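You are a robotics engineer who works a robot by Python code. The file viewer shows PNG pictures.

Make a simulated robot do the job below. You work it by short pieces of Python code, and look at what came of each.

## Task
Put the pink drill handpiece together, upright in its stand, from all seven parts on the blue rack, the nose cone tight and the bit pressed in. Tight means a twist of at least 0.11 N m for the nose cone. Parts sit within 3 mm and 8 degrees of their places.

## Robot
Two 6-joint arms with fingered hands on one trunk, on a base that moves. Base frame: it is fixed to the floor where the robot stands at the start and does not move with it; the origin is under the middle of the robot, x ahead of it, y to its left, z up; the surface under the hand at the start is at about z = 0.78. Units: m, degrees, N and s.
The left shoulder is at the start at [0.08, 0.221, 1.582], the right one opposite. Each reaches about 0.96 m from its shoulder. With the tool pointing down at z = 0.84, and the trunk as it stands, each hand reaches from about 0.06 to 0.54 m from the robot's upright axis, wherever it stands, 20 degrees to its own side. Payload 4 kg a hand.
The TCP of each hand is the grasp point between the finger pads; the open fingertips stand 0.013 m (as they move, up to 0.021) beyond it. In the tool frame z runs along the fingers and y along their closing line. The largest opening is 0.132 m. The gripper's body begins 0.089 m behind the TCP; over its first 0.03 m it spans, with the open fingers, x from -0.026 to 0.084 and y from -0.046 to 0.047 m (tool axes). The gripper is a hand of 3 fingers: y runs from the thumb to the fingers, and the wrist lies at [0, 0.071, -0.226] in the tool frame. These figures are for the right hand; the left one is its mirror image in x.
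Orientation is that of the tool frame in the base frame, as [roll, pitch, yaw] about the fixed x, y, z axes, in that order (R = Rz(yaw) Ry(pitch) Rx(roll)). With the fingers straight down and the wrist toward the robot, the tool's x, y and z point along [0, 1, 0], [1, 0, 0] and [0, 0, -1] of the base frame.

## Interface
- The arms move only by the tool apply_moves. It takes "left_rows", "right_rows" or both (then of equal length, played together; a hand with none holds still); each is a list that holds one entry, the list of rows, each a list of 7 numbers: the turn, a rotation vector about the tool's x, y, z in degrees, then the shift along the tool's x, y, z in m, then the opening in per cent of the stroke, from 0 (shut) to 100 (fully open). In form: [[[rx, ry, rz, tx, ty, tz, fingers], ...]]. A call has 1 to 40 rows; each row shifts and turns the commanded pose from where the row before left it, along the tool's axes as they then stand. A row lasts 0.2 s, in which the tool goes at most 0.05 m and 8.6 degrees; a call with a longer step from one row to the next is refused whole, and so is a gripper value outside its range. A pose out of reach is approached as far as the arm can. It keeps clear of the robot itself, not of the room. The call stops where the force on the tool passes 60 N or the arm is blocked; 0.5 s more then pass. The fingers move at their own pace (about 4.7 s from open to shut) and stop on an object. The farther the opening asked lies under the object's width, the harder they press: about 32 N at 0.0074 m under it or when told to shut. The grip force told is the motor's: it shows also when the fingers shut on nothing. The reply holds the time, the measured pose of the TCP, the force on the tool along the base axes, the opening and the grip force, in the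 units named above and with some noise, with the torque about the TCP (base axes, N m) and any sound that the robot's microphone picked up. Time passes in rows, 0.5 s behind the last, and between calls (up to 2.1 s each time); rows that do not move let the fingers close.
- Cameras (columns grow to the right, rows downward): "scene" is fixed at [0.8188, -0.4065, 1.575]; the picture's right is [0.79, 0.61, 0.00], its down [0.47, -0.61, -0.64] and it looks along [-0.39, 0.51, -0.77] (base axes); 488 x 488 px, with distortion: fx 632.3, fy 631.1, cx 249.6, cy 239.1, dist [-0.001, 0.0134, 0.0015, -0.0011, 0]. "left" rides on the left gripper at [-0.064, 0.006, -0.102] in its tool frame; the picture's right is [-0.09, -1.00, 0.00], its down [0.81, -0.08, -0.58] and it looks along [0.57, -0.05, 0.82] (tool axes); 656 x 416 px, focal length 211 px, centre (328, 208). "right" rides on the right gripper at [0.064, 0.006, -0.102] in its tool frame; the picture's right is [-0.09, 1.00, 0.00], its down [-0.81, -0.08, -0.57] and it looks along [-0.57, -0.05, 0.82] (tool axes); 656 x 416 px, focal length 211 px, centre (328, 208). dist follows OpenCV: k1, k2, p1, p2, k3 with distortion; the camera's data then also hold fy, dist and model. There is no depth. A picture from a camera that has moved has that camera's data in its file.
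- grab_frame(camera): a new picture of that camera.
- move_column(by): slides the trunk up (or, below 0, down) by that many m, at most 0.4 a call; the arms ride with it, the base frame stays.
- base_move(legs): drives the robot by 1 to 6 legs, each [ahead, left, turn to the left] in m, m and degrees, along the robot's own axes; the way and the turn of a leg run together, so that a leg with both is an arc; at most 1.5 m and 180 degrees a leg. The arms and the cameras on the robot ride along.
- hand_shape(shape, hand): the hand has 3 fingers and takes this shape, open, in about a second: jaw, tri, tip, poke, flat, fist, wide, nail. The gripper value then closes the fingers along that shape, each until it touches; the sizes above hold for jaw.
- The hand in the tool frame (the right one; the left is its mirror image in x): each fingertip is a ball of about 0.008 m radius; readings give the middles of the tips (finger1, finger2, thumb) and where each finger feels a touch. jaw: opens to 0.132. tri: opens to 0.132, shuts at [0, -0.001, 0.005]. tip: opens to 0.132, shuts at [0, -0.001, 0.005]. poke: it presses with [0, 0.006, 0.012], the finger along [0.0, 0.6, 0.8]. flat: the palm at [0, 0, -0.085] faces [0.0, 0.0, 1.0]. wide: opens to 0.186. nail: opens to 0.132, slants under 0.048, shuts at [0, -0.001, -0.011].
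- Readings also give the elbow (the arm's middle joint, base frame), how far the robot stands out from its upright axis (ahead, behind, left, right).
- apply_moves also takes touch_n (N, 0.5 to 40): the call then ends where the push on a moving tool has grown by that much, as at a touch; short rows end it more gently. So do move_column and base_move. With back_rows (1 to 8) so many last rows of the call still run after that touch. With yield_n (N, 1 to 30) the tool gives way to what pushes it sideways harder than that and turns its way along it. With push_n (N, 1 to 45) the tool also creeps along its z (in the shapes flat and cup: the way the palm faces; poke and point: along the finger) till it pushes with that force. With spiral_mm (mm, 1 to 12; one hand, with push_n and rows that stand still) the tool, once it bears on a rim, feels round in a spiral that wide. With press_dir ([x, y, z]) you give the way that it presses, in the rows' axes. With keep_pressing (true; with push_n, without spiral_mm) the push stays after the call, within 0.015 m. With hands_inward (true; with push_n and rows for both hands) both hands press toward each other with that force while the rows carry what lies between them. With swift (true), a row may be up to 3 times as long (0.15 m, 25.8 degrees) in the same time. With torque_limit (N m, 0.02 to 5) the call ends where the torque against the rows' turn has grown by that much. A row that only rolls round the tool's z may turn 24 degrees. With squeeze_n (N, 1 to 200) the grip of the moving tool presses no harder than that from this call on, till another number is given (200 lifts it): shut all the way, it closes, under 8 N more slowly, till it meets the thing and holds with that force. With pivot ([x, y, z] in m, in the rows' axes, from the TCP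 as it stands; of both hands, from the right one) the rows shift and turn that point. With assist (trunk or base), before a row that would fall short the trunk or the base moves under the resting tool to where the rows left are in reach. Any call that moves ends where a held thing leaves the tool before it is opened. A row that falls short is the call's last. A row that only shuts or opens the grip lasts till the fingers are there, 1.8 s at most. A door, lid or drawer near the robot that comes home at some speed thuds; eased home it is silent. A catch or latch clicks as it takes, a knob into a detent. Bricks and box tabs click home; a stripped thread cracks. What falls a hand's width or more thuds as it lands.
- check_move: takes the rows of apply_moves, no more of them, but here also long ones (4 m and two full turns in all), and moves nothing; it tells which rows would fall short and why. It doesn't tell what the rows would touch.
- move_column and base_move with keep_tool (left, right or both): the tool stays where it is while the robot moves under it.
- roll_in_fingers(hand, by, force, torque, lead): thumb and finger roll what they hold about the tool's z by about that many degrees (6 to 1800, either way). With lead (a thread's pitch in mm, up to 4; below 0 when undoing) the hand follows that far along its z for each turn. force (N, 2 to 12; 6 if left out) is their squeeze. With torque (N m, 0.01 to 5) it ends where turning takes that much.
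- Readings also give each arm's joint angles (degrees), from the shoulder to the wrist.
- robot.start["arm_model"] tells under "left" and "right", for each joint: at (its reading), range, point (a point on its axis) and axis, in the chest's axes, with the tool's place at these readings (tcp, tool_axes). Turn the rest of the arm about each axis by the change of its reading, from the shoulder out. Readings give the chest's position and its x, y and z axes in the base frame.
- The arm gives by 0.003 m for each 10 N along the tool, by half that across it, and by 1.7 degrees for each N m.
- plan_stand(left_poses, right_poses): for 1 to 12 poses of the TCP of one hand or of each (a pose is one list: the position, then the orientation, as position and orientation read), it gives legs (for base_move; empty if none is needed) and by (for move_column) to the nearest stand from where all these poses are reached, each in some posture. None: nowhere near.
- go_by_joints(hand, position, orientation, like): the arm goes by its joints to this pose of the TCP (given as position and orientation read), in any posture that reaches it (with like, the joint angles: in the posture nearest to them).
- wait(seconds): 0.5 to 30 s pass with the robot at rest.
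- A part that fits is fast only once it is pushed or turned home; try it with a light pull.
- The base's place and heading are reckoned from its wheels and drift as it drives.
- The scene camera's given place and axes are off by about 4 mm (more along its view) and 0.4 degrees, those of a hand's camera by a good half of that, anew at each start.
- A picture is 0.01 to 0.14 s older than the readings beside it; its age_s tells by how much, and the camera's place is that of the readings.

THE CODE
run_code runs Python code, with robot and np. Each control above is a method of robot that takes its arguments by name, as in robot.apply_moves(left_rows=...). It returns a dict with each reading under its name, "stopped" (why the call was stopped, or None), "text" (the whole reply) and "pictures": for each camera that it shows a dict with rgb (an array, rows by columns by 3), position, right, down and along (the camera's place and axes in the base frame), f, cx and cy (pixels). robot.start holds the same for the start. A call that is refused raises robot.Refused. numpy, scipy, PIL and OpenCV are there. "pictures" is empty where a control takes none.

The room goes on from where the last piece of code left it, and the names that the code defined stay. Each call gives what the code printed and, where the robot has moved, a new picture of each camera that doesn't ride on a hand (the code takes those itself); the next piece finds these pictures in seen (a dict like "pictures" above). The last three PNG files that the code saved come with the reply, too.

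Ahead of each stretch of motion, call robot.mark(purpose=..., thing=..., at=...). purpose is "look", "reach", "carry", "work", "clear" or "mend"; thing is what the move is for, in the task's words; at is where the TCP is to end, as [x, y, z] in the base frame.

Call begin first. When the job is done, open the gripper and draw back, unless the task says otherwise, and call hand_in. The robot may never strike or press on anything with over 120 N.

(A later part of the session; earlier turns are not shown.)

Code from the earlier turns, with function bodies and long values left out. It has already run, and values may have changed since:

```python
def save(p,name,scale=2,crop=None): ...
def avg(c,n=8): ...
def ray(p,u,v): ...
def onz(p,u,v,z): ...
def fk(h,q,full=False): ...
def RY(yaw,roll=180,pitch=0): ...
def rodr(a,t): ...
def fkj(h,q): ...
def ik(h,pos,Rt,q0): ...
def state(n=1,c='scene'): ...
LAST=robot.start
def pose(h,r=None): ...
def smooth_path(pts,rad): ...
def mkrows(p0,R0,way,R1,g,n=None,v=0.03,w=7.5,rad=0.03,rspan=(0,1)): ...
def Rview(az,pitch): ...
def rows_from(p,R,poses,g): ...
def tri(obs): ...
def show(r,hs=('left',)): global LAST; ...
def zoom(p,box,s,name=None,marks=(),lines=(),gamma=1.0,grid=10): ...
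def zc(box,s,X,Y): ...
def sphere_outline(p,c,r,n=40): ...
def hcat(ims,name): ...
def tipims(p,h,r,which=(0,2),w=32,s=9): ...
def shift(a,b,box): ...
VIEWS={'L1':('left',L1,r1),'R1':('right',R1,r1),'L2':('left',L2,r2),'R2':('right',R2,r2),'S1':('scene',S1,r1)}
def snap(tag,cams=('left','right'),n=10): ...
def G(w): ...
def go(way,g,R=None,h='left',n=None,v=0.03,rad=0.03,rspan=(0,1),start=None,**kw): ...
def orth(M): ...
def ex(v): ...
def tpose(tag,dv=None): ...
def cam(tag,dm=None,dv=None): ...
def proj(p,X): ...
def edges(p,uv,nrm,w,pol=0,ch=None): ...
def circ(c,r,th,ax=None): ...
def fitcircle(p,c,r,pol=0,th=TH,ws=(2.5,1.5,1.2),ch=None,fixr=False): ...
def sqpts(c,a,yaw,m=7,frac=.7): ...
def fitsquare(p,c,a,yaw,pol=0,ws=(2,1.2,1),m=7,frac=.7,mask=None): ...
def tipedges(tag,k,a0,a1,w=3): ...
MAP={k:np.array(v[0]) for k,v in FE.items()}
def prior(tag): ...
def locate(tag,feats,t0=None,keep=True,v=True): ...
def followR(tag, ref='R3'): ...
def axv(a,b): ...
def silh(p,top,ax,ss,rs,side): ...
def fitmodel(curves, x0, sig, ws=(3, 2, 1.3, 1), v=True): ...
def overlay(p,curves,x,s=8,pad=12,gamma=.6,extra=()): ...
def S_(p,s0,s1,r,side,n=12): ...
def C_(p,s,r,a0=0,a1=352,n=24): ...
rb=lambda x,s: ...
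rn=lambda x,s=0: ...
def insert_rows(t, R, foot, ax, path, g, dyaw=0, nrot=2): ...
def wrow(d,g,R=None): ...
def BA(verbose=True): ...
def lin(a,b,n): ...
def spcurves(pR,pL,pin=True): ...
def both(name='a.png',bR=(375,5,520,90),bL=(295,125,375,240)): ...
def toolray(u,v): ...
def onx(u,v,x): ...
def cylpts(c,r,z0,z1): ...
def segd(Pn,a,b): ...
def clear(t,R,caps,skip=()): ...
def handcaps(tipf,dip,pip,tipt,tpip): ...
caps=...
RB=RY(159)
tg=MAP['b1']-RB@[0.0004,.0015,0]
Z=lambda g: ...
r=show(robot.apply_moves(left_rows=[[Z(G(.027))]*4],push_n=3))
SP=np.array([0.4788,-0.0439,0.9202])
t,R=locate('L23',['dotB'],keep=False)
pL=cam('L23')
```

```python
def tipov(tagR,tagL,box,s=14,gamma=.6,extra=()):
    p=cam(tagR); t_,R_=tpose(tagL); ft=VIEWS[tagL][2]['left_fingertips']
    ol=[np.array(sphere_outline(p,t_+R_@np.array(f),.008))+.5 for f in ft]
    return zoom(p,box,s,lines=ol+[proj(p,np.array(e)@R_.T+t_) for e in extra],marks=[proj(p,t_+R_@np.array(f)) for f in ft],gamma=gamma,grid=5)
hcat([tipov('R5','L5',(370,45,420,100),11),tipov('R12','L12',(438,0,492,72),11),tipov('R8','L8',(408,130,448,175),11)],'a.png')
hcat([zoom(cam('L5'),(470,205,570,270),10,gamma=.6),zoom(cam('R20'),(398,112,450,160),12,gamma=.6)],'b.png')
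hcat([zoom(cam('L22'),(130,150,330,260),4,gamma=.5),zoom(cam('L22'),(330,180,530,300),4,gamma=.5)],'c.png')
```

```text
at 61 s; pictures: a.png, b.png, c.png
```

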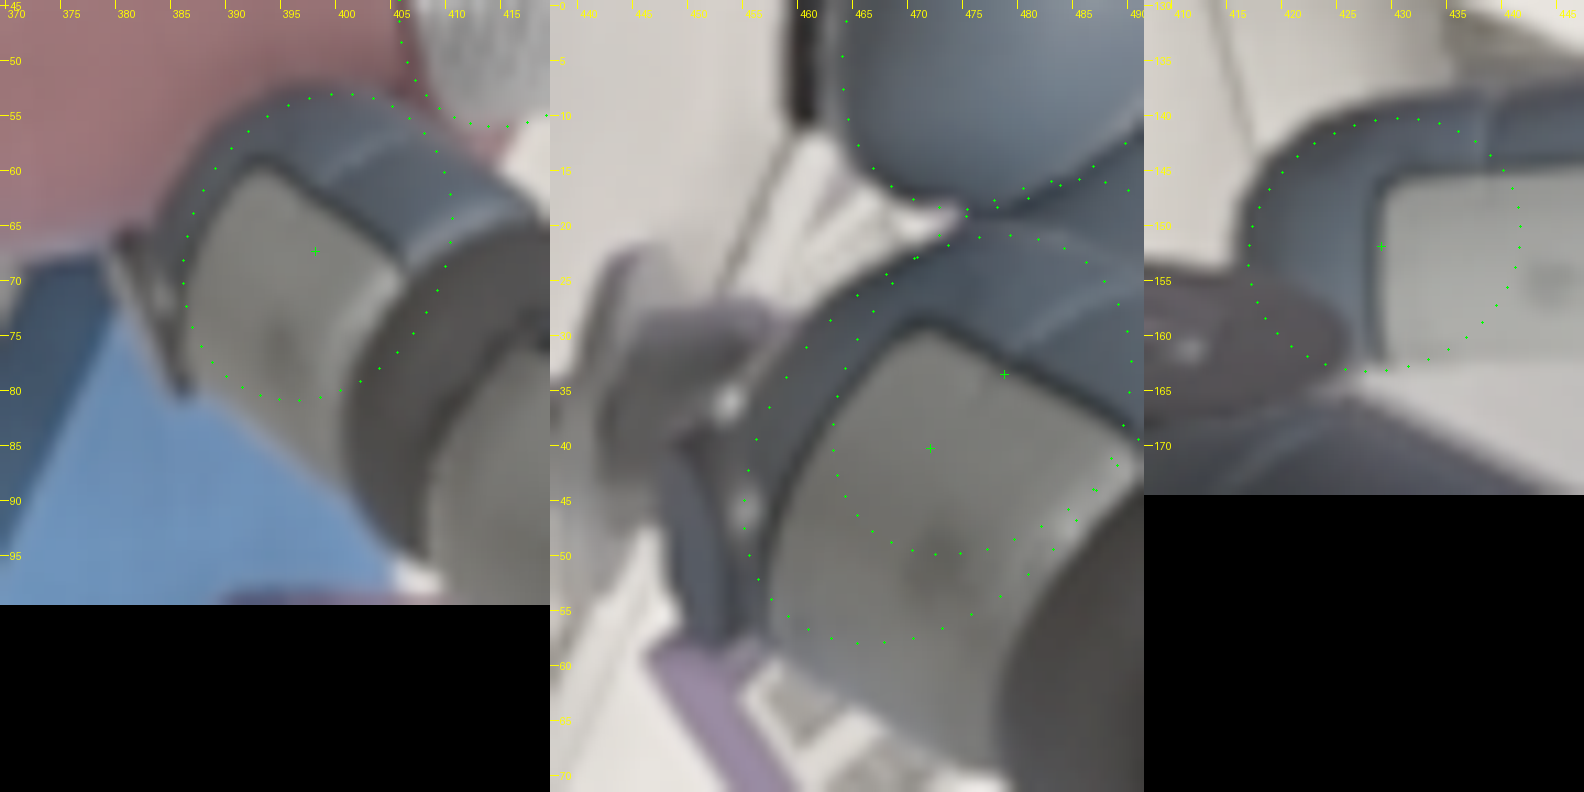

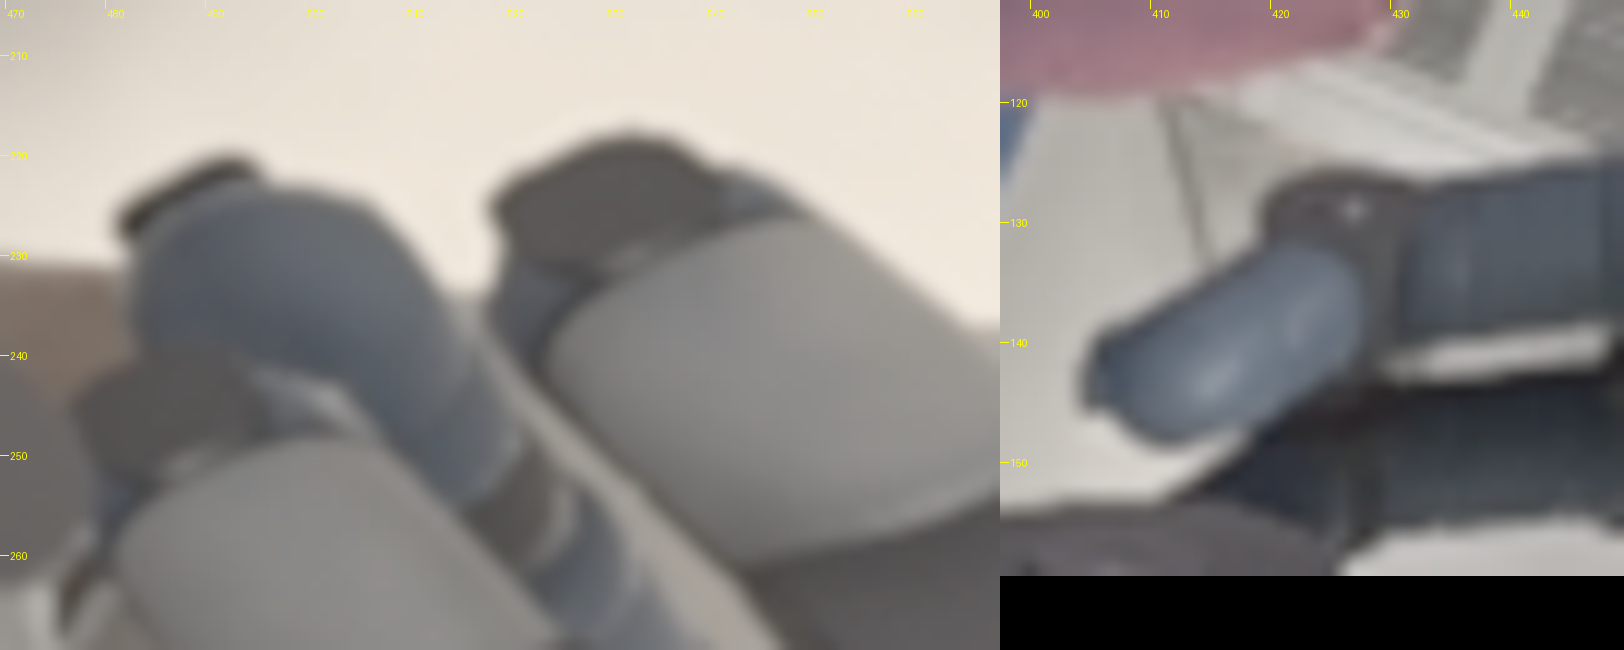

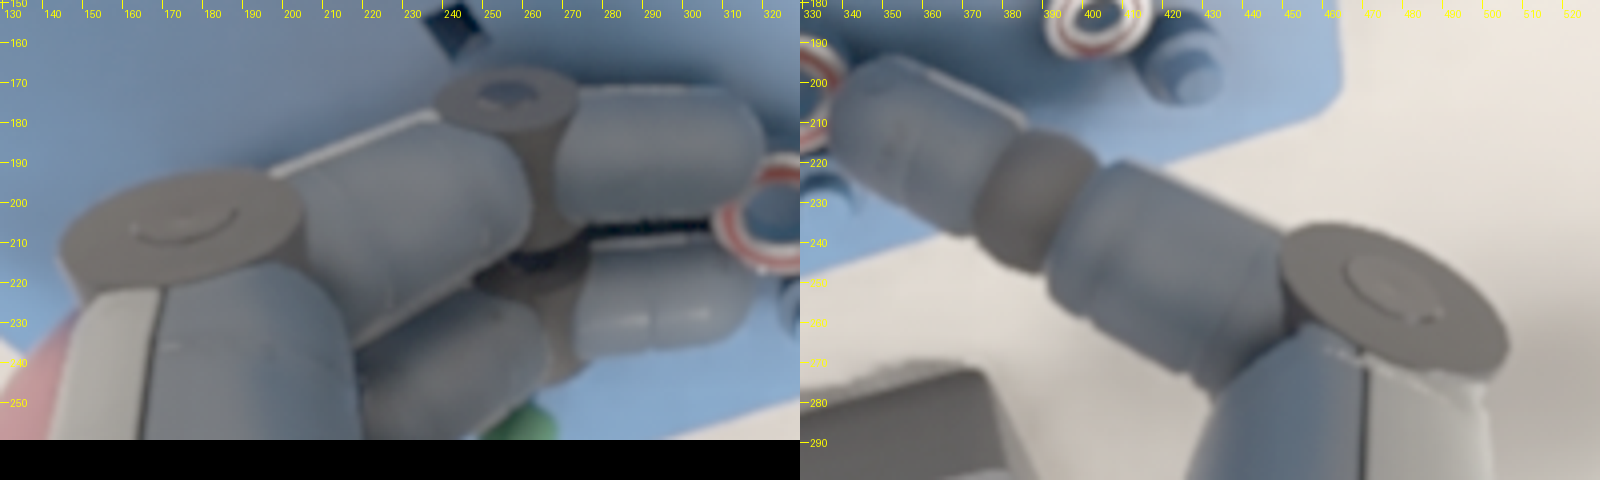

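```python
ims=[]
for tag,arcs,c0 in [('L21',[(0,352)],(325,199)),('L22',[(-95,-10),(70,215)],(325,203)),('L23',[(-180,-10)],(328.5,188))]:
    p=cam(tag); t_,R_=tpose(tag)
    cv=[C_(p,0,rr_,a0,a1,16) for a0,a1 in arcs for rr_ in (lambda x:x[5],lambda x:x[6])]
    xx=fitmodel(cv,[*onz(p,*c0,.802),0,0,.0094,.0053],[.003,.003,.0005,.2,.2,.0005,.0005],ws=(1,.8,.7))
    print(tag,'in tool',R_.T@(xx[:3]-t_),'normal in tool',R_.T@axv(*xx[3:5])); ims.append(overlay(p,cv,xx,9,8))
hcat(ims,'a.png')
for tag in ('L20','L21','L22','L23'):
    r_=VIEWS[tag][2]; pp,RR=fk('left',r_['left_joint angles']); A=np.array(r_['chest axes']).T
    print(tag,np.array(r_['chest position'])+A@pp,r_['left_position'],tpose(tag)[0])
for x_ in (-.020,-.0215): print(onx(256,173.5,x_),onx(174,205,x_-.001),onx(477,254,x_+.011))
p=cam('L20'); c,a,yw,res=fitsquare(p,onz(p,359,86,.7965),.0175,8.3,1); print('rack hole',c,a,yw,res)
p=cam('L9'); c2,a,yw,res=fitsquare(p,onz(p,402,158,.7965),.0175,8.3,1); print('rack hole',c2,a,yw,res)
p=cam('L10'); c3,a,yw,res=fitsquare(p,onz(p,433,127,.7965),.0175,8.3,1); print('rack hole',c3,a,yw,res)
print(tri([(cam(k),*proj(cam(k),cc)) for k,cc in (('L20',c),('L9',c2),('L10',c3))]))
```

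```text
fit [ 0.6051 -0.0523  0.802   0.0322 -0.0058  0.0096  0.0052] 
  sd [0.0003 0.0002 0.0005 0.0446 0.0538 0.0002 0.0001] [(14, -0.01), (16, -0.03)]
L21 in tool [ 0.0001  0.001  -0.0025] normal in tool [-0.0315  0.0074 -0.9995]
fit [ 0.6068 -0.0534  0.802  -0.011   0.0439  0.0097  0.0054] 
  sd [0.0003 0.0001 0.0005 0.0329 0.0481 0.0002 0.0001] [(14, 0.01), (10, -0.06), (7, -0.03), (16, 0.06)]
L22 in tool [-0.0015  0.0012 -0.0089] normal in tool [ 0.0256  0.0373 -0.999 ]
fit [ 0.6049 -0.0545  0.802  -0.0184 -0.1172  0.0098  0.005 ] 
  sd [0.0003 0.0005 0.0005 0.0881 0.1029 0.0006 0.0004] [(11, 0.02), (15, 0.02)]
L23 in tool [-0.0008 -0.0008  0.0084] normal in tool [-0.0253 -0.1143 -0.9931]
L20 [ 0.6017 -0.0537  0.8467] [0.6044, -0.0522, 0.8444] [ 0.6049 -0.0529  0.8449]
L21 [ 0.6016 -0.0541  0.8009] [0.6041, -0.0527, 0.7992] [ 0.6049 -0.0533  0.7995]
L22 [ 0.6014 -0.0542  0.7958] [0.605, -0.0531, 0.7925] [ 0.605  -0.054   0.7931]
L23 [ 0.6014 -0.054   0.8124] [0.6041, -0.0524, 0.8101] [ 0.6044 -0.0534  0.8104]
[-0.02    0.0337 -0.0168] [-0.021   0.0523 -0.0458] [-0.009  -0.0575 -0.0468]
[-0.0215  0.0328 -0.0197] [-0.0225  0.0507 -0.0478] [-0.0105 -0.0558 -0.0483]
rack hole [ 0.6496 -0.0845  0.7965] 0.017601329064166785 8.18311464675584 0.0780541567394691
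rack hole [ 0.6497 -0.0842  0.7965] 0.017298825682070893 8.070776131107479 0.09718252969047589
rack hole [ 0.6498 -0.0845  0.7965] 0.017528117132078268 8.520826775777453 0.10267113835586997
(array([ 0.6496, -0.0845,  0.7961]), array([0.    , 0.0001, 0.0001]))
at 61 s; pictures: a.png
```

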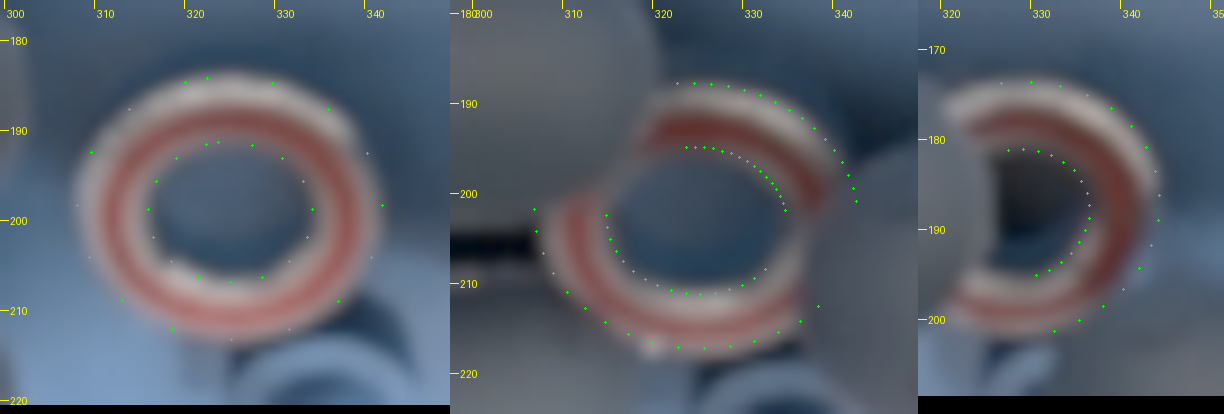

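```python
ZR=0.7961; HR=np.array([0.6496,-0.0845,ZR]); U=np.array([np.cos(np.radians(8.3)),np.sin(np.radians(8.3)),0]); V=np.array([-U[1],U[0],0])
def RT_(yaw,psi): return RY(yaw)@ex([-np.radians(psi),0,0])
p=cam('L23'); cv=[C_(p,0,rr_,-180,-10,16) for rr_ in (.0096,.0052)]
xx=fitmodel(cv,[0.6049,-0.0545,.802,0,0],[.003,.003,1e-5,1e-3,1e-3],ws=(1,.8,.7)); B1=xx[:3]
t,R=tpose('L23')
for yaw in (175,188,200):
    Rr=RT_(yaw,12); tt=HR+.0175*V+[0,0,.003]-Rr@[0,.002,-.007]
    print(yaw,tt,ik('left',tt-[.0065,-.001,1.38],Rr,LAST['left_joint angles']))
# rack edges from picture L20
p=cam('L20')
for uv in [(418,80),(428.5,160),(400,181.5),(310,212),(300,52.5),(200,108)]:
    X=onz(p,*uv,ZR); print(uv,X,'u,v',(X-HR)@U,(X-HR)@V)
```

```text
fit [ 0.605  -0.0548  0.802   0.     -0.    ] 
  sd [0.0002 0.0001 0.     0.001  0.001 ] [(11, 0.15), (9, -0.23)]
175 [ 0.647  -0.0677  0.7918] (array([-25.0844,  51.7799,   0.    ,  18.0986,  29.7193, -63.1247,  98.0334]), np.float64(4.3645539469965525e-05), np.float64(0.011998886271042777))
188 [ 0.6471 -0.0677  0.7918] (array([-25.286 ,  48.173 ,   0.    ,  25.2998,  26.9502, -60.3232, 112.5207]), np.float64(1.3667842660546887e-05), np.float64(0.026826963415588403))
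200 [ 0.6472 -0.0677  0.7918] (array([-25.5513,  46.2674,   0.    ,  29.006 ,  23.1967, -56.9365, 125.9687]), np.float64(1.0868034864981846e-05), np.float64(0.03468847907118346))
(418, 80) [ 0.6446 -0.1203  0.7961] u,v -0.010074577851958018 -0.03469722898549806
(428.5, 160) [ 0.5892 -0.1281  0.7961] u,v -0.06608111297110633 -0.03438586414250591
(400, 181.5) [ 0.5756 -0.1062  0.7961] u,v -0.07635949149017503 -0.010836672013536648
(310, 212) [ 0.5633 -0.0268  0.7961] u,v -0.07703854071493102 0.06958098742098809
(300, 52.5) [ 0.675  -0.0538  0.7961] u,v 0.02958644060497123 0.02674549393822604
(200, 108) [0.6625 0.0199 0.7961] u,v 0.027853625449182618 0.10143786423113815
at 61 s; pictures: none, as the robot has not moved
```

```python
tg=B1-RB@[0.0005,.0015,0]; tg[2]=0.7965
robot.mark(purpose='mend',thing='large bearing, slipped from the fingers',at=[*map(float,tg[:2]),0.794])
show(robot.move_column(by=-0.05,keep_tool='both'),('left','right'))
snap(24,('left',)); t,R=locate('L24',['dotB','b2'],keep=False)
rows=mkrows(t,R,[tg],RB,G(.02),n=5)
show(robot.apply_moves(left_rows=[[Z(G(.02))]+rows]))
snap(25,('left',)); t,R=locate('L25',['dotB','b2'],keep=False); pL=cam('L25')
c=fitcircle(pL,B1,.0096,-1); print(c,R.T@(c[0]-t))
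zoom(pL,(270,160,390,255),9,'a.png',gamma=.7)
```

```text
t 62.2 stopped: None | chest [0.003, 0.0002, 1.3325]
  left [0.6062, -0.0529, 0.8114] [180.0, 0.0, 158.8] F [0.1, 0.5, 0.8] M [0.0, 0.01, -0.06] open 0.0 grip 3.2 
   tips [[-0.0119, 0.0052, -0.0119], [0.0122, 0.0044, -0.0112], [0.0001, -0.0064, -0.0127]] q [-20.8, 34.2, 0.0, 61.1, 40.1, -94.2, 93.0]
  right [0.4769, -0.1615, 0.8812] [129.8, 0.0, 147.0] F [-0.2, 0.7, -0.1] M [-0.02, -0.02, 0.01] open 0.0193 grip 0.0 
   tips [[0.0112, 0.018, 0.0043], [-0.0116, 0.0179, 0.0057], [0.0001, -0.0183, 0.0043]] q [8.2, -4.7, 0.0, 122.4, 9.9, -112.9, -61.0]
L24 pose [ 0.6051 -0.0536  0.8109] [-180.      0.04  158.82] vs readings [-0.0008 -0.0002 -0.0004] {'dotB': [-0.0, 0.05], 'b2': [0.03, -0.05]}
t 64.5 stopped: None | chest [0.0029, 0.0002, 1.3325]
  left [0.6046, -0.0558, 0.7961] [179.9, -0.1, 158.8] F [-0.7, 0.7, -0.4] M [-0.03, 0.04, 0.0] open 0.0186 grip 0.0 
   tips [[-0.0116, 0.0178, -0.0095], [0.0129, 0.0183, -0.0104], [-0.0001, -0.019, -0.0126]] q [-21.0, 34.5, 0.0, 58.1, 40.0, -92.0, 91.5]
   left joints allow a turn about the tool's z of : [60.0, -70.0]
L25 pose [ 0.6043 -0.0566  0.7961] [179.91  -0.09 158.83] vs readings [-0.0001  0.      0.0001] {'dotB': [-0.03, -0.01], 'b2': [0.04, 0.02]}
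(array([ 0.6051, -0.0549,  0.802 ]), np.float64(0.00964362258124829), np.float64(0.34590451778543124), np.float64(0.9791666666666666)) [-0.0002  0.0019 -0.0059]
at 64 s; pictures: scene, a.png
```

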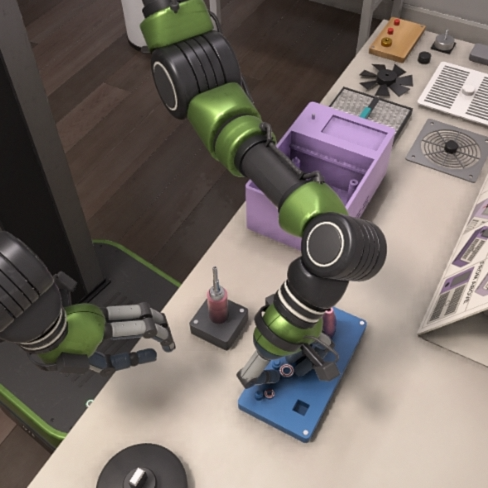

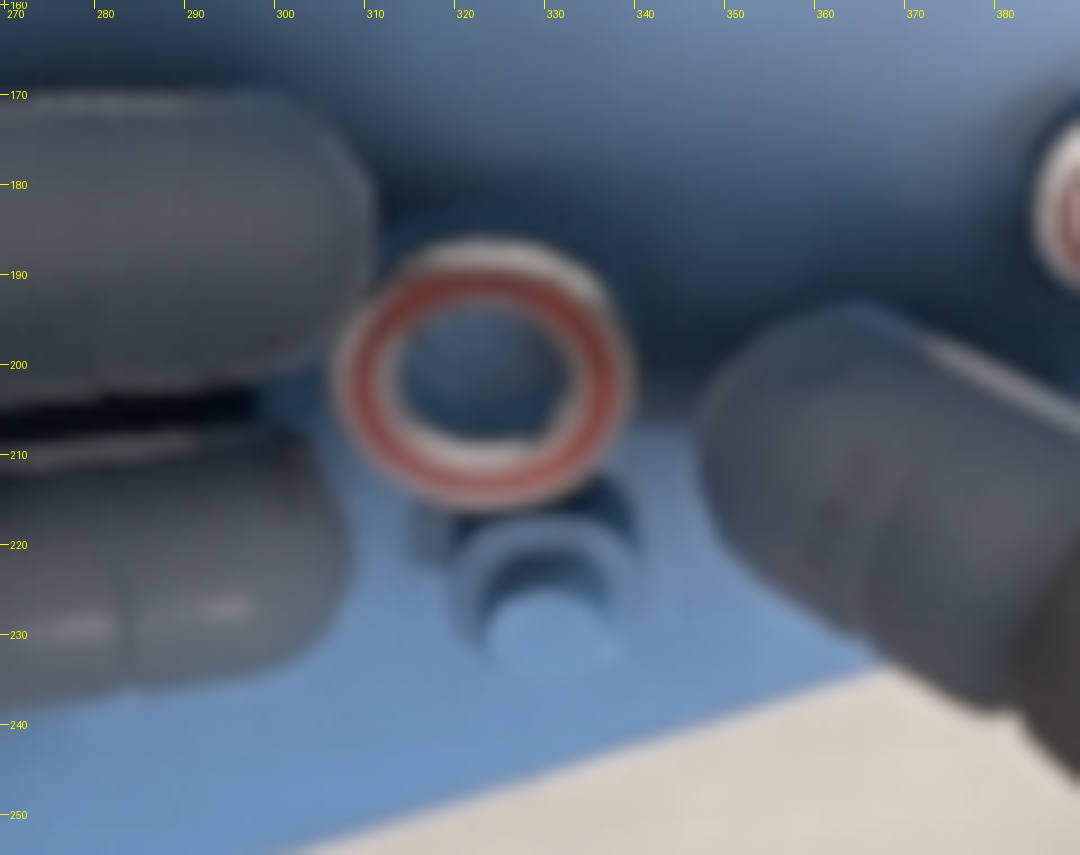

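```python
show(robot.apply_moves(left_rows=[[Z(G(.02))]*2],push_n=3))
r=show(robot.apply_moves(left_rows=[[Z(0)]*2],push_n=3,squeeze_n=3))
snap(26,('left',)); t,R=locate('L26',['dotB','b2'],keep=False); pL=cam('L26')
def ringfit(p,c0,arcs,rs=(.0096,.0052),z=.802,v=True):
    cv=[C_(p,0,rr_,a0,a1,14) for a0,a1 in arcs for rr_ in rs]
    xx=fitmodel(cv,[c0[0],c0[1],z,0,0],[.003,.003,1e-5,1e-3,1e-3],ws=(2,1.2,.8,.7),v=v); return xx,cv
xx,cv=ringfit(pL,t+R@[-.0015,.0012,0],[(-95,-10),(70,215)]); inh=R.T@(xx[:3]-t); print('in hand',inh); im1=overlay(pL,cv,xx,7,25)
if sum(k is not None for k in r.get('left_touch',[]))==3:
    Rh=RY(195); goal=HR+.0178*V; tg=goal-Rh@[inh[0],inh[1],0]; tg[2]=t[2]
    robot.mark(purpose='mend',thing='slide the large bearing to the rim of the rack hole',at=[*map(float,tg)])
    go([tg],0,R=Rh,start=(t,R),n=11,rspan=(.15,1),push_n=2.5); print(tg,goal)
    snap(27,('left',)); t,R=locate('L27',['dotB'],keep=False); pL=cam('L27')
    xx,cv=ringfit(pL,t+R@inh,[(-60,25),(105,250)]); print('in hand',R.T@(xx[:3]-t),'u,v',(xx[:3]-HR)@U,(xx[:3]-HR)@V)
    hcat([im1,overlay(pL,cv,xx,7,25,extra=[sqpts(HR,.0175,8.3,7,1)[0]])],'a.png')
```

```text
t 65.2 stopped: None | chest [0.0025, 0.0002, 1.3326]
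  left [0.6038, -0.0563, 0.7945] [179.9, 0.0, 158.9] F [-0.8, -0.2, 1.2] M [-0.04, 0.02, 0.0] open 0.019 grip 0.0 
   tips [[-0.0116, 0.0178, -0.0095], [0.0129, 0.0183, -0.0104], [-0.0001, -0.019, -0.0126]] q [-21.0, 34.5, 0.0, 57.8, 40.0, -91.8, 91.3]
   left_mean force : [0.08, -0.14, 1.07]
   left_touch : [None, None, [-0.0003, -0.0169, -0.0007]]
   right_mean force : [-0.06, -0.01, 0.28]
   left joints allow a turn about the tool's z of : [60.0, -70.0]
t 66.7 stopped: None | chest [0.0025, 0.0003, 1.3325]
  left [0.6044, -0.056, 0.7933] [179.9, 0.0, 158.9] F [0.3, 0.2, 2.0] M [-0.02, 0.02, 0.0] open 0.0103 grip 2.7 
   tips [[-0.0118, 0.0126, -0.0108], [0.0132, 0.0136, -0.0108], [-0.0003, -0.0133, -0.0125]] q [-21.0, 34.5, 0.0, 57.7, 40.0, -91.7, 91.3]
   left_mean force : [0.08, -0.41, 2.07]
   left_touch : [[-0.0078, 0.0069, -0.0052], [0.0076, 0.0066, -0.005], [0.0007, -0.009, -0.0058]]
   right_mean force : [0.01, -0.01, -0.14]
   left joints allow a turn about the tool's z of : [60.0, -70.0]
L26 pose [ 0.6043 -0.0562  0.794 ] [179.97  -0.04 158.86] vs readings [-0.      0.0002  0.0003] {'dotB': [0.01, -0.01], 'b2': [-0.03, 0.04]}
fit [ 0.605  -0.0555  0.802   0.0001 -0.    ] 
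  sd [0.0001 0.0001 0.     0.001  0.001 ] [(10, 0.04), (8, 0.1), (11, 0.18), (9, 0.03)]
in hand [-0.0004  0.0008 -0.008 ]
t 69.7 stopped: None | chest [0.0029, 0.0002, 1.3325]
  left [0.6478, -0.0684, 0.7932] [179.9, 0.1, -165.0] F [-0.5, 0.2, 0.1] M [0.0, 0.0, -0.04] open 0.0105 grip 2.8 
   tips [[-0.0118, 0.0126, -0.0108], [0.0132, 0.0136, -0.0108], [-0.0003, -0.0133, -0.0125]] q [-21.9, 35.0, 0.0, 56.8, 33.4, -68.7, 121.1]
   left_touch : [[-0.0073, 0.0073, -0.0049], [0.007, 0.0066, -0.0051], [-0.0004, -0.0069, -0.0096]]
   left joints allow a turn about the tool's z of : [50.0, -40.0]
[ 0.6469 -0.0678  0.794 ] [ 0.647  -0.0669  0.7961]
L27 pose [ 0.647  -0.0685  0.7934] [-179.99    0.03 -164.96] vs readings [-0.0008  0.0002  0.0001] {'dotB': [-0.03, 0.04]}
fit [ 0.6468 -0.0675  0.802  -0.      0.    ] 
  sd [0.0001 0.0001 0.     0.001  0.001 ] [(11, -0.04), (14, -0.06), (14, -0.05), (14, -0.11)]
in hand [-0.0001  0.001  -0.0086] u,v -0.00029527787062489015 0.017189764254675353
at 70 s; pictures: scene, a.png
```

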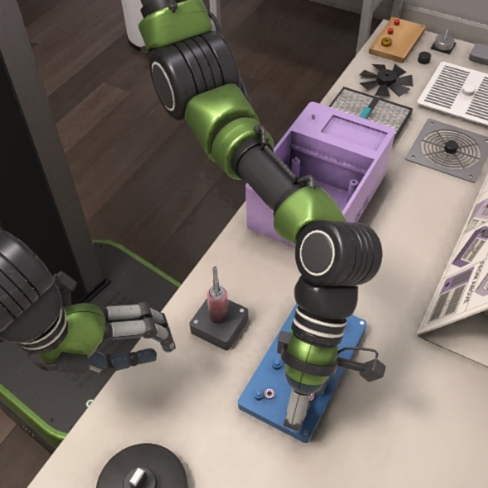

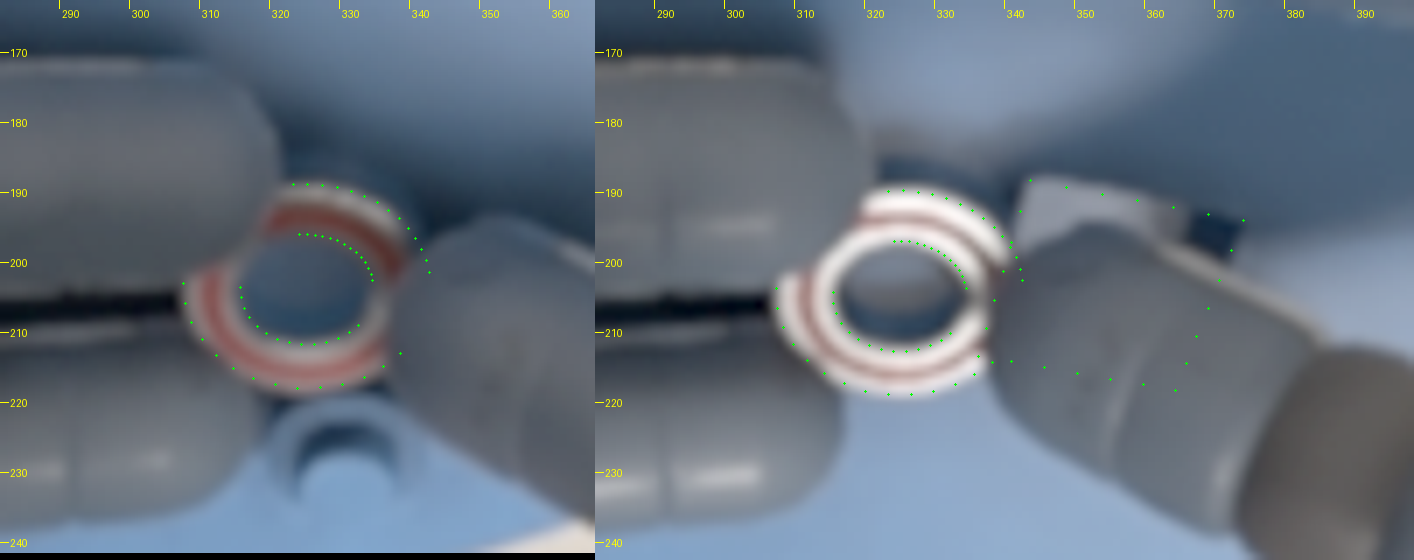

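```python
def tilt_rows(t,R,piv,psi,rise,g,n=3):
    Pw=t+R@piv; poses=[]
    for i in range(1,n+1):
        Rn=R@ex([-np.radians(psi)*i/n,0,0]); poses.append((Pw+np.array(rise)*min(1,i/(n-1))-Rn@piv,Rn))
    return rows_from(t,R,poses,g),poses[-1]
rows,end=tilt_rows(t,R,np.array([0,.007,-.005]),15,[0,0.0005,.002],G(.0145))
robot.mark(purpose='reach',thing='large bearing',at=[*map(float,end[0])])
show(robot.apply_moves(left_rows=[rows]))
r=show(robot.apply_moves(left_rows=[[Z(G(.0145))]*2+[Z(0)]*2],push_n=2,squeeze_n=5))
snap(28,('left',)); t,R=locate('L28',['dotB'],keep=False); pL=cam('L28')
print('touch heights',[None if k is None else round((t+R@k)[2]-ZR,4) for k in r['left_touch']],'tip heights',[round((t+R@k)[2]-ZR,4) for k in r['left_fingertips']])
xx,cv=ringfit(pL,xx[:3],[(-60,25),(105,250)]); print('in hand',R.T@(xx[:3]-t))
overlay(pL,cv,xx,9,25,extra=[sqpts(HR,.0175,8.3,7,1)[0]]).save('a.png')
```

```text
t 71.0 stopped: None | chest [0.0028, 0.0002, 1.3325]
  left [0.646, -0.0653, 0.7931] [164.9, 0.1, -164.9] F [-0.5, 0.4, 1.2] M [0.01, 0.01, -0.02] open 0.013 grip 0.0 
   tips [[-0.0122, 0.0159, -0.0108], [0.0115, 0.0152, -0.0109], [-0.0004, -0.0149, -0.0118]] q [-26.2, 43.6, 0.0, 43.3, 19.5, -70.7, 127.5]
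   left_touch : [None, None, [-0.003, -0.0229, -0.0088]]
   left joints allow a turn about the tool's z of : [20.0, -30.0]
t 72.3 stopped: None | chest [0.0029, -0.0002, 1.3325]
  left [0.6465, -0.0654, 0.7927] [164.9, 0.1, -164.9] F [-0.2, -1.1, 1.3] M [0.02, 0.02, -0.01] open 0.0086 grip 3.6 
   tips [[-0.0117, 0.0122, -0.0111], [0.0124, 0.0118, -0.0111], [0.0002, -0.0128, -0.0119]] q [-26.2, 43.7, 0.0, 43.1, 19.5, -70.6, 127.4]
   left_mean force : [-1.15, -0.28, 1.61]
   left_touch : [[-0.0068, 0.0068, -0.0057], [0.0066, 0.0072, -0.0053], [-0.0011, -0.0066, -0.0091]]
   right_mean force : [0.11, 0.0, 0.12]
   left joints allow a turn about the tool's z of : [20.0, -30.0]
L28 pose [ 0.6459 -0.066   0.7934] [ 164.9     0.12 -164.91] vs readings [-0.0002  0.0001  0.    ] {'dotB': [-0.01, 0.01]}
touch heights [np.float64(0.0046), np.float64(0.0043), np.float64(0.0044)] tip heights [np.float64(0.0112), np.float64(0.0111), np.float64(0.0054)]
fit [ 0.6463 -0.0665  0.802  -0.      0.    ] 
  sd [0.0001 0.0001 0.     0.001  0.001 ] [(11, 0.04), (10, -0.27), (7, 0.06), (14, -0.17)]
in hand [-0.0002  0.0018 -0.0084]
at 72 s; pictures: scene, a.png
```

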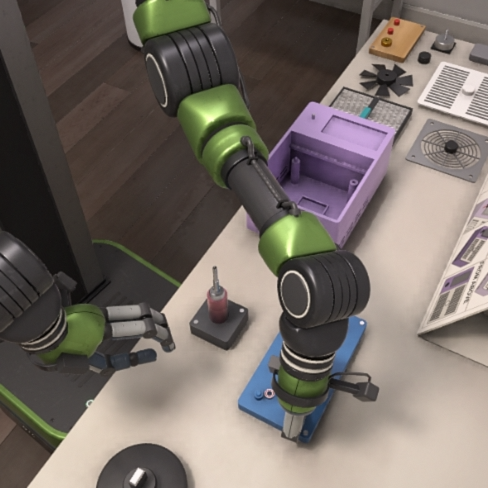

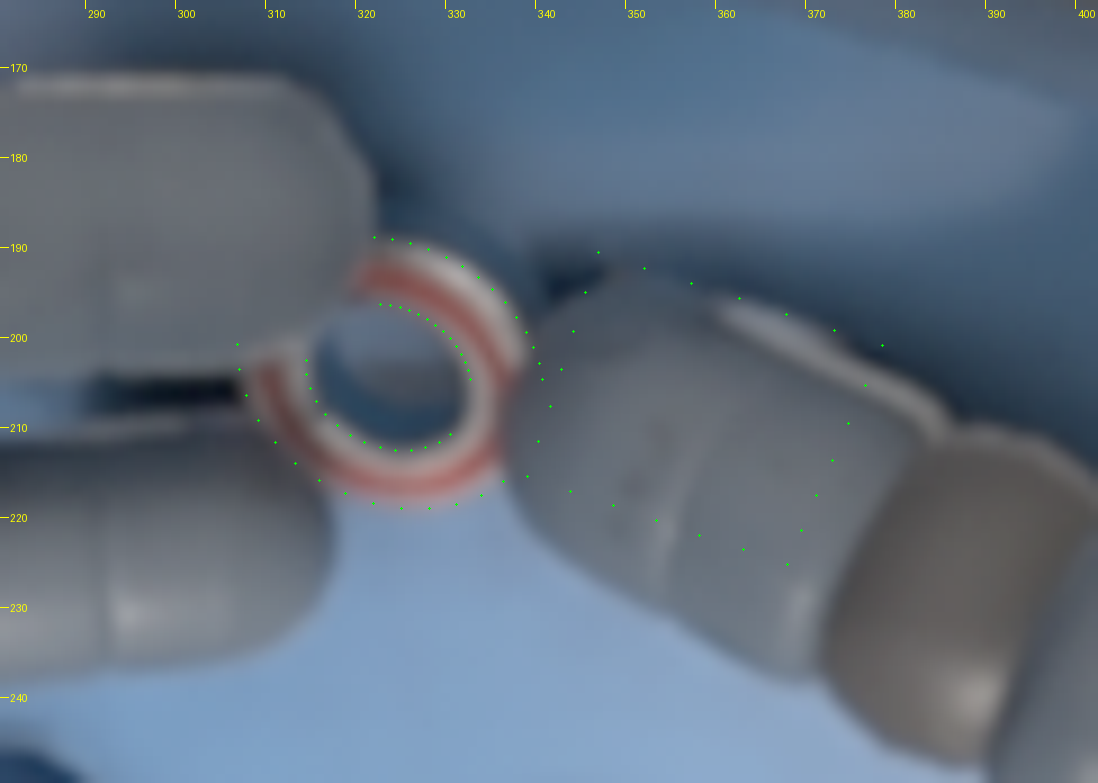

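```python
inh=R.T@(xx[:3]-t)
robot.mark(purpose='carry',thing='large bearing onto the spindle',at=[0.479,-0.044,0.872])
r=show(robot.apply_moves(left_rows=[[wrow([0,0,.003],0),wrow([0,.001,.004],0),wrow([0,.002,.003],0)]]))
snap(29,('left',)); t,R=locate('L29',['dotB'],keep=False); pL=cam('L29')
xx,cv=ringfit(pL,t+R@inh,[(-60,25),(105,250)],z=(t+R@inh)[2]); print('in hand',R.T@(xx[:3]-t))
overlay(pL,cv,xx,9,25).save('a.png')
# clearance to the resting right hand at the stand
tR,RR=pose('right'); rcaps=[(tR+RR@a,tR+RR@b,rr_) for a,b,rr_ in handcaps((.018,.005),(.0323,-.0134),(.0432,-.045),(-.0183,.004),(-.0487,-.0427))]+[(tR+RR@[0,0,-.10],tR+RR@[0,0,-.14],.048)]
def handclear(tt,Rr,caps):
    caps=caps+[((0,0,-.1),(0,0,-.14),.048),((-.07,0,-.11),(-.07,.01,-.11),.025)]
    return min(segd(np.linspace(tt+Rr@a,tt+Rr@b,12),c,d)-r1_-r2_ for a,b,r1_ in caps for c,d,r2_ in rcaps)
for yaw in (195,205,215):
    print(yaw,[round(handclear(np.array([.479,-.044,z]),RT_(yaw,15),caps),3) for z in (.87,.89,.92)],ik('left',np.array([.479,-.044,.94])-[.0065,-.001,1.33],RT_(yaw,15),LAST['left_joint angles'])[0].round(0))
```

```text
t 73.4 stopped: None | chest [0.0031, 0.0001, 1.3325]
  left [0.6473, -0.0626, 0.8041] [164.9, 0.1, -164.9] F [-0.1, 0.0, 0.1] M [0.07, -0.02, -0.02] open 0.0086 grip 3.3 
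   tips [[-0.0117, 0.0122, -0.0111], [0.0124, 0.0118, -0.0111], [0.0002, -0.0128, -0.0119]] q [-25.9, 42.9, 0.0, 46.3, 19.3, -72.9, 128.0]
   left_touch : [[-0.007, 0.008, -0.005], [0.0071, 0.0069, -0.0051], [0.0003, -0.0057, -0.0097]]
   left joints allow a turn about the tool's z of : [30.0, -40.0]
L29 pose [ 0.6468 -0.0616  0.8036] [ 164.95    0.09 -164.84] vs readings [-0.0001  0.0008 -0.0003] {'dotB': [-0.04, -0.02]}
fit [ 0.6477 -0.0627  0.8122 -0.     -0.    ] 
  sd [0.0001 0.0001 0.     0.001  0.001 ] [(5, -0.25), (11, 0.18), (5, -0.17), (14, 0.17)]
in hand [-0.0006  0.001  -0.0086]
195 [np.float64(0.017), np.float64(0.019), np.float64(0.032)] [ -33.   22.    0.  105.   17. -108.  146.]
205 [np.float64(0.028), np.float64(0.03), np.float64(0.041)] [ -33.   22.    0.  106.   14. -106.  154.]
215 [np.float64(0.038), np.float64(0.04), np.float64(0.05)] [ -33.   22.    0.  106.    9. -104.  162.]
at 73 s; pictures: scene, a.png
```

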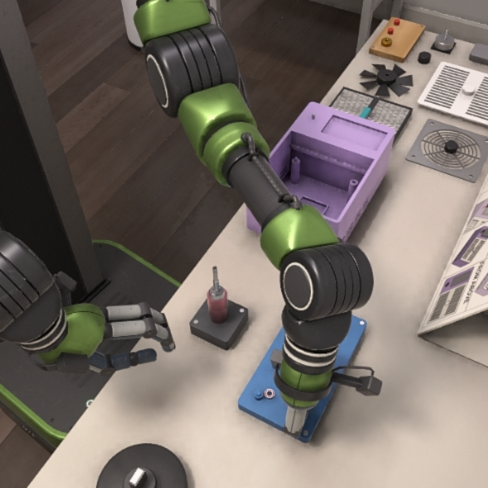

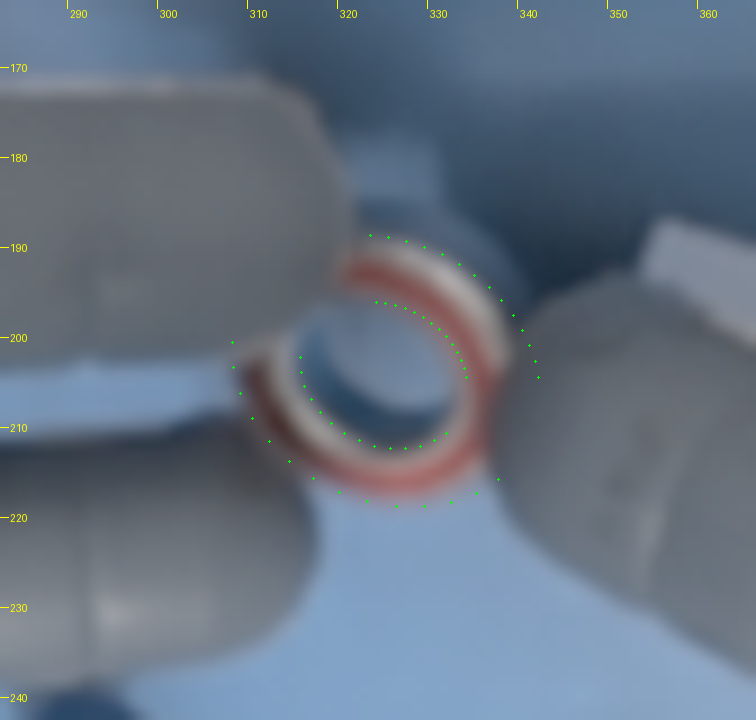

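```python
Rp=RT_(205,15); tg=np.array([SP[0],SP[1],0.938])-Rp@inh
go([t+[-.02,.003,.06],[0.54,tg[1]-.003,tg[2]+.012],[tg[0],tg[1],tg[2]+.008],tg],0,R=Rp,start=(t,R),n=17,rad=.04); print(tg)
snap(30)
pR=followR('R30','R8'); t,R=locate('L30',['sdA','sdB'],keep=False); pL=cam('L30')
both(bR=(470,0,570,70),bL=(290,110,385,235))
```

```text
t 77.2 stopped: None | chest [0.0035, -0.0015, 1.332]
  left [0.4786, -0.044, 0.9286] [164.6, -0.4, -155.2] F [-0.4, -0.2, 0.4] M [0.0, 0.0, 0.01] open 0.0089 grip 3.5 
   tips [[-0.0117, 0.0122, -0.0111], [0.0124, 0.0118, -0.0111], [0.0002, -0.0128, -0.0119]] q [-32.9, 21.0, 0.0, 104.9, 13.6, -104.3, 153.7]
   left_touch : [[-0.0068, 0.0071, -0.0042], [0.007, 0.007, -0.0045], [0.0004, -0.006, -0.0107]]
   left joints allow a turn about the tool's z of : [30.0, -20.0]
[ 0.4784 -0.0436  0.9294]
R30 shift [[0.26, -0.44], [-0.18, -0.45], [0.12, -0.16]]
L30 pose [ 0.4781 -0.0444  0.9295] [ 164.7    -0.45 -155.2 ] vs readings [-0.0002  0.0002  0.0002] {'sdA': [-0.05, -0.04], 'sdB': [0.0, 0.07]}
at 77 s; pictures: scene, a.png
```

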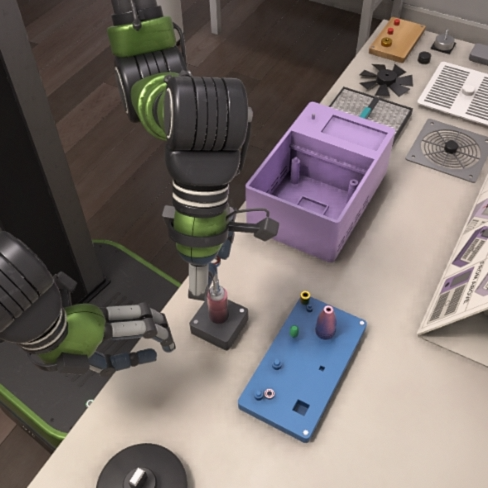

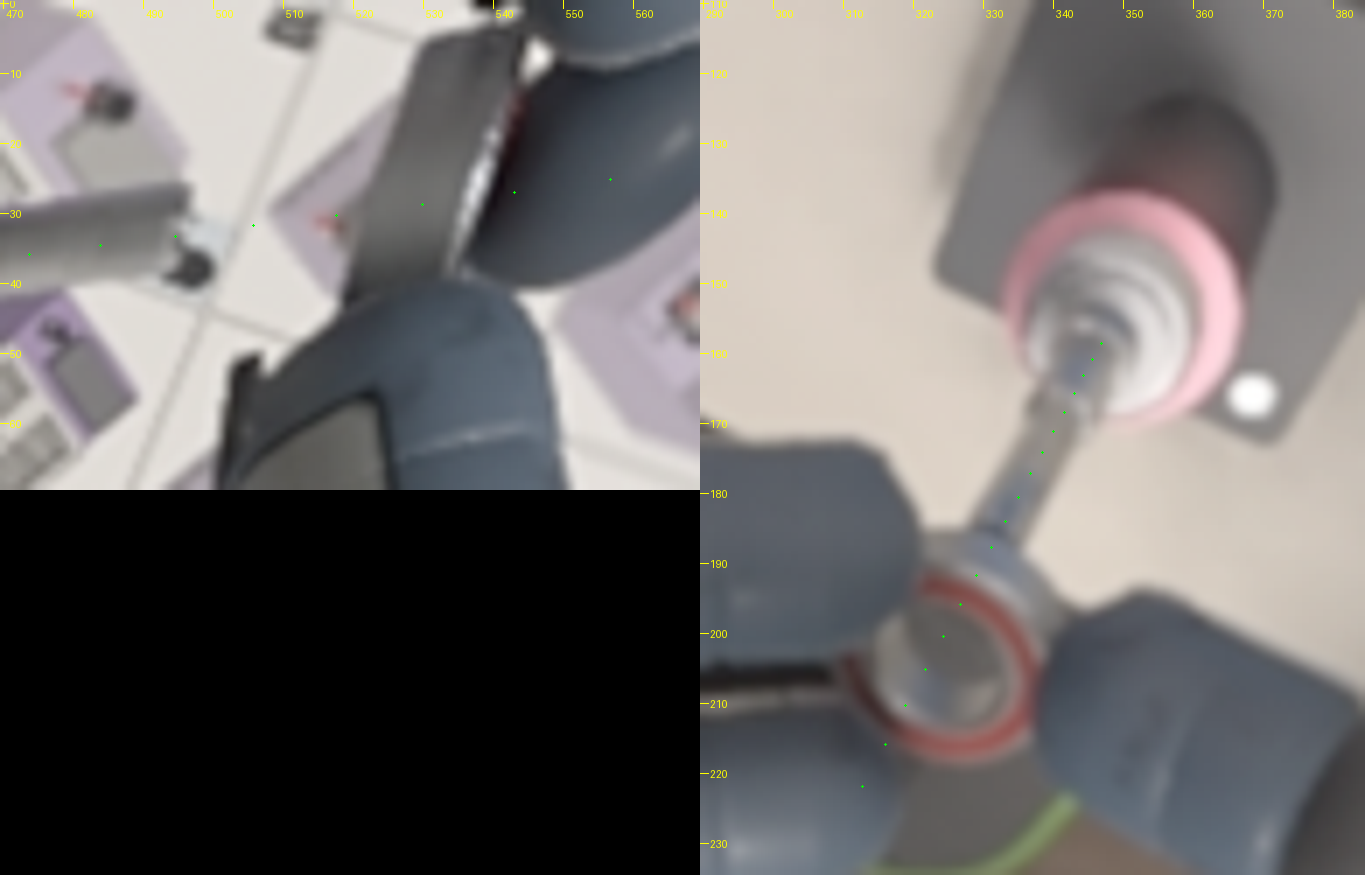

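```python
c0=tri([(pL,324.3,204),(pR,539,23)]); print(c0)
hh=lambda x:x[5]
def b1curves(pR,pL): return [C_(pL,0,.0095,-50,35,10),C_(pL,0,.0095,120,250,12),C_(pL,0,.0053,-60,40,10),C_(pL,0,.0053,120,250,12),C_(pL,hh,.0095,-30,40,8),
    C_(pR,hh,.0095,165,290,14),C_(pR,0,.0095,175,280,12),S_(pR,.001,.005,.0095,-1,4)]
cv=b1curves(pR,pL)
x=fitmodel(cv,[*c0[0],.04,-.08,.0062],[.002,.002,.002,.1,.1,.001],ws=(2,1.2,.8,.7))
hcat([overlay(pR,cv,x),overlay(pL,cv,x)],'a.png'); ax=axv(*x[3:5]); print(np.degrees(x[3:5]))
```

```text
(array([ 0.4776, -0.0444,  0.9374]), array([0.001, 0.001]))
fit [ 0.4778 -0.0447  0.9372  0.0789 -0.0204  0.0059] 
  sd [0.0001 0.0001 0.0002 0.0149 0.0265 0.0002] [(6, 0.04), (7, -0.17), (9, 0.03), (4, 0.16), (6, -0.15), (2, 0.34), (7, -0.12), (4, 0.03)]
[ 4.5228 -1.1672]
at 77 s; pictures: a.png
```

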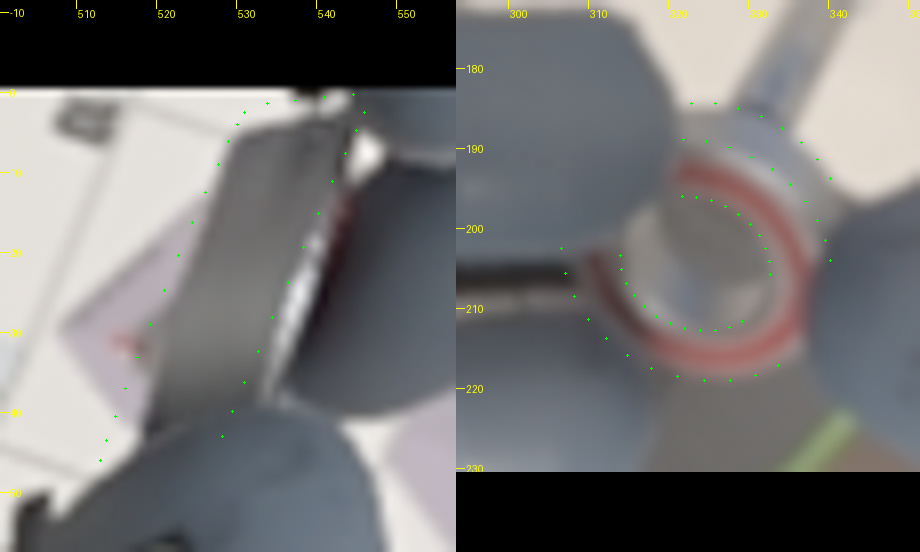

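```python
def score(curves,x):
    tot=[]
    for p,f in curves:
        uv=proj(p,f(x)); tg_=np.gradient(uv,axis=0); n=np.c_[tg_[:,1],-tg_[:,0]]; n/=np.linalg.norm(n,axis=1)[:,None]
        e,ok,st=edges(p,uv,n,.7); tot+=list(ok*np.log1p(st))
    return np.mean(tot)
def multifit(curves,x0,sig,spread,n=25,ws=(2.5,1.5,1,.7)):
    rng=np.random.default_rng(0); out=[]
    for i in range(n):
        xx=fitmodel(curves,np.array(x0)+(i>0)*rng.normal(size=len(x0))*spread,sig,ws=ws,v=False); out.append((score(curves,xx),xx))
    out.sort(key=lambda o:-o[0])
    for s,xx in out[:4]: print(round(s,3),xx)
    return out[0][1]
ro=lambda x,s=0:x[6]
cv=[C_(pL,0,ro,120,250,12),C_(pL,0,.0053,-60,40,8),C_(pL,0,.0053,120,250,8),C_(pL,hh,ro,-30,40,10),
    C_(pR,hh,ro,165,285,14),C_(pR,0,ro,200,270,12),S_(pR,.001,.005,ro,-1,6)]
x=multifit(cv,[0.4775,-0.0445,0.9372,.05,0,.006,.009],[.002,.002,.002,.15,.15,.0005,.0005],[.0005,.0005,.0005,.08,.08,0,0])
hcat([overlay(pR,cv,x),overlay(pL,cv,x)],'a.png'); ax=axv(*x[3:5]); print(np.degrees(x[3:5]))
```

```text
2.987 [ 0.4782 -0.0445  0.9377  0.0493  0.0986  0.0061  0.0092]
2.987 [ 0.4782 -0.0445  0.9377  0.046   0.0983  0.0061  0.0092]
2.987 [ 0.4783 -0.0445  0.9378  0.0413  0.0866  0.0061  0.0092]
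2.983 [ 0.4782 -0.0445  0.9376  0.0525  0.1107  0.0061  0.0091]
[2.8268 5.6507]
at 77 s; pictures: a.png
```

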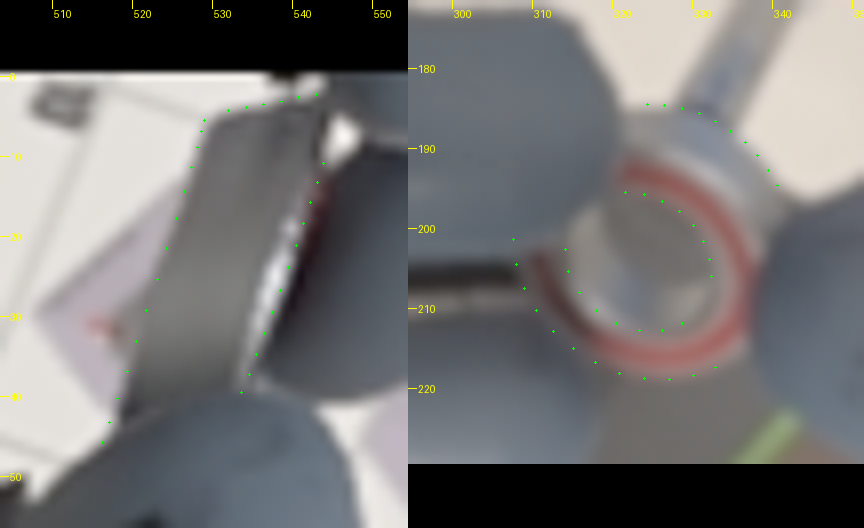

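```python
ax=axv(.047,.07); foot=x[:3]-ax*.006; top_h=R.T@(x[:3]-t); ax_h=R.T@ax
path=[[*(foot[:2]+SP[:2])/2,.929],[SP[0],SP[1],.925]]+[[SP[0]+.0001,SP[1],z] for z in list(np.arange(.920,.884,-.005))+[.8815,.8795]]
rows,end=insert_rows(t,R,foot,ax,path,0,nrot=2)
print('clear',handclear(*end,caps))
robot.mark(purpose='carry',thing='large bearing onto the spindle',at=[*map(float,end[0]-[0,0,.009])])
show(robot.apply_moves(left_rows=[rows],touch_n=3)); print(end[0])
snap(31)
pR=followR('R31','R8'); t,R=locate('L31',['sdA'],keep=False); pL=cam('L31')
a=R@ax_h; x=np.array([*(t+R@top_h),a[0],a[1],.006,.0092]); print(x)
cv=[C_(pL,0,ro),C_(pL,hh,ro,-30,40,10),C_(pR,hh,ro,150,320,14),C_(pR,0,ro)]
hcat([overlay(pR,cv,x,9,25),overlay(pL,cv,x,9,25)],'a.png')
```

```text
clear 0.026834016967493615
t 80.1 stopped: None | chest [0.0034, -0.0015, 1.332]
  left [0.4797, -0.0441, 0.8759] [162.3, 3.9, -154.9] F [0.1, -0.1, -0.6] M [-0.04, 0.02, -0.01] open 0.0088 grip 3.5 
   tips [[-0.0117, 0.0122, -0.0111], [0.0124, 0.0118, -0.0111], [0.0002, -0.0128, -0.0119]] q [-35.3, 17.7, 0.0, 100.1, 7.6, -96.3, 151.9]
   left_touch : [[-0.007, 0.0058, -0.0056], [0.0067, 0.007, -0.0051], [0.0007, -0.0061, -0.0104]]
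   left joints allow a turn about the tool's z of : [40.0, -20.0]
[ 0.4792 -0.0432  0.8774]
R31 shift [[0.25, -0.32], [0.1, -0.28], [0.14, -0.19]]
L31 pose [ 0.4798 -0.0442  0.8769] [ 162.3     3.89 -154.91] vs readings [0.0001 0.0006 0.0001] {'sdA': [-0.05, -0.03]}
[ 0.4795 -0.0449  0.885  -0.0043 -0.      0.006   0.0092]
at 80 s; pictures: scene, a.png
```

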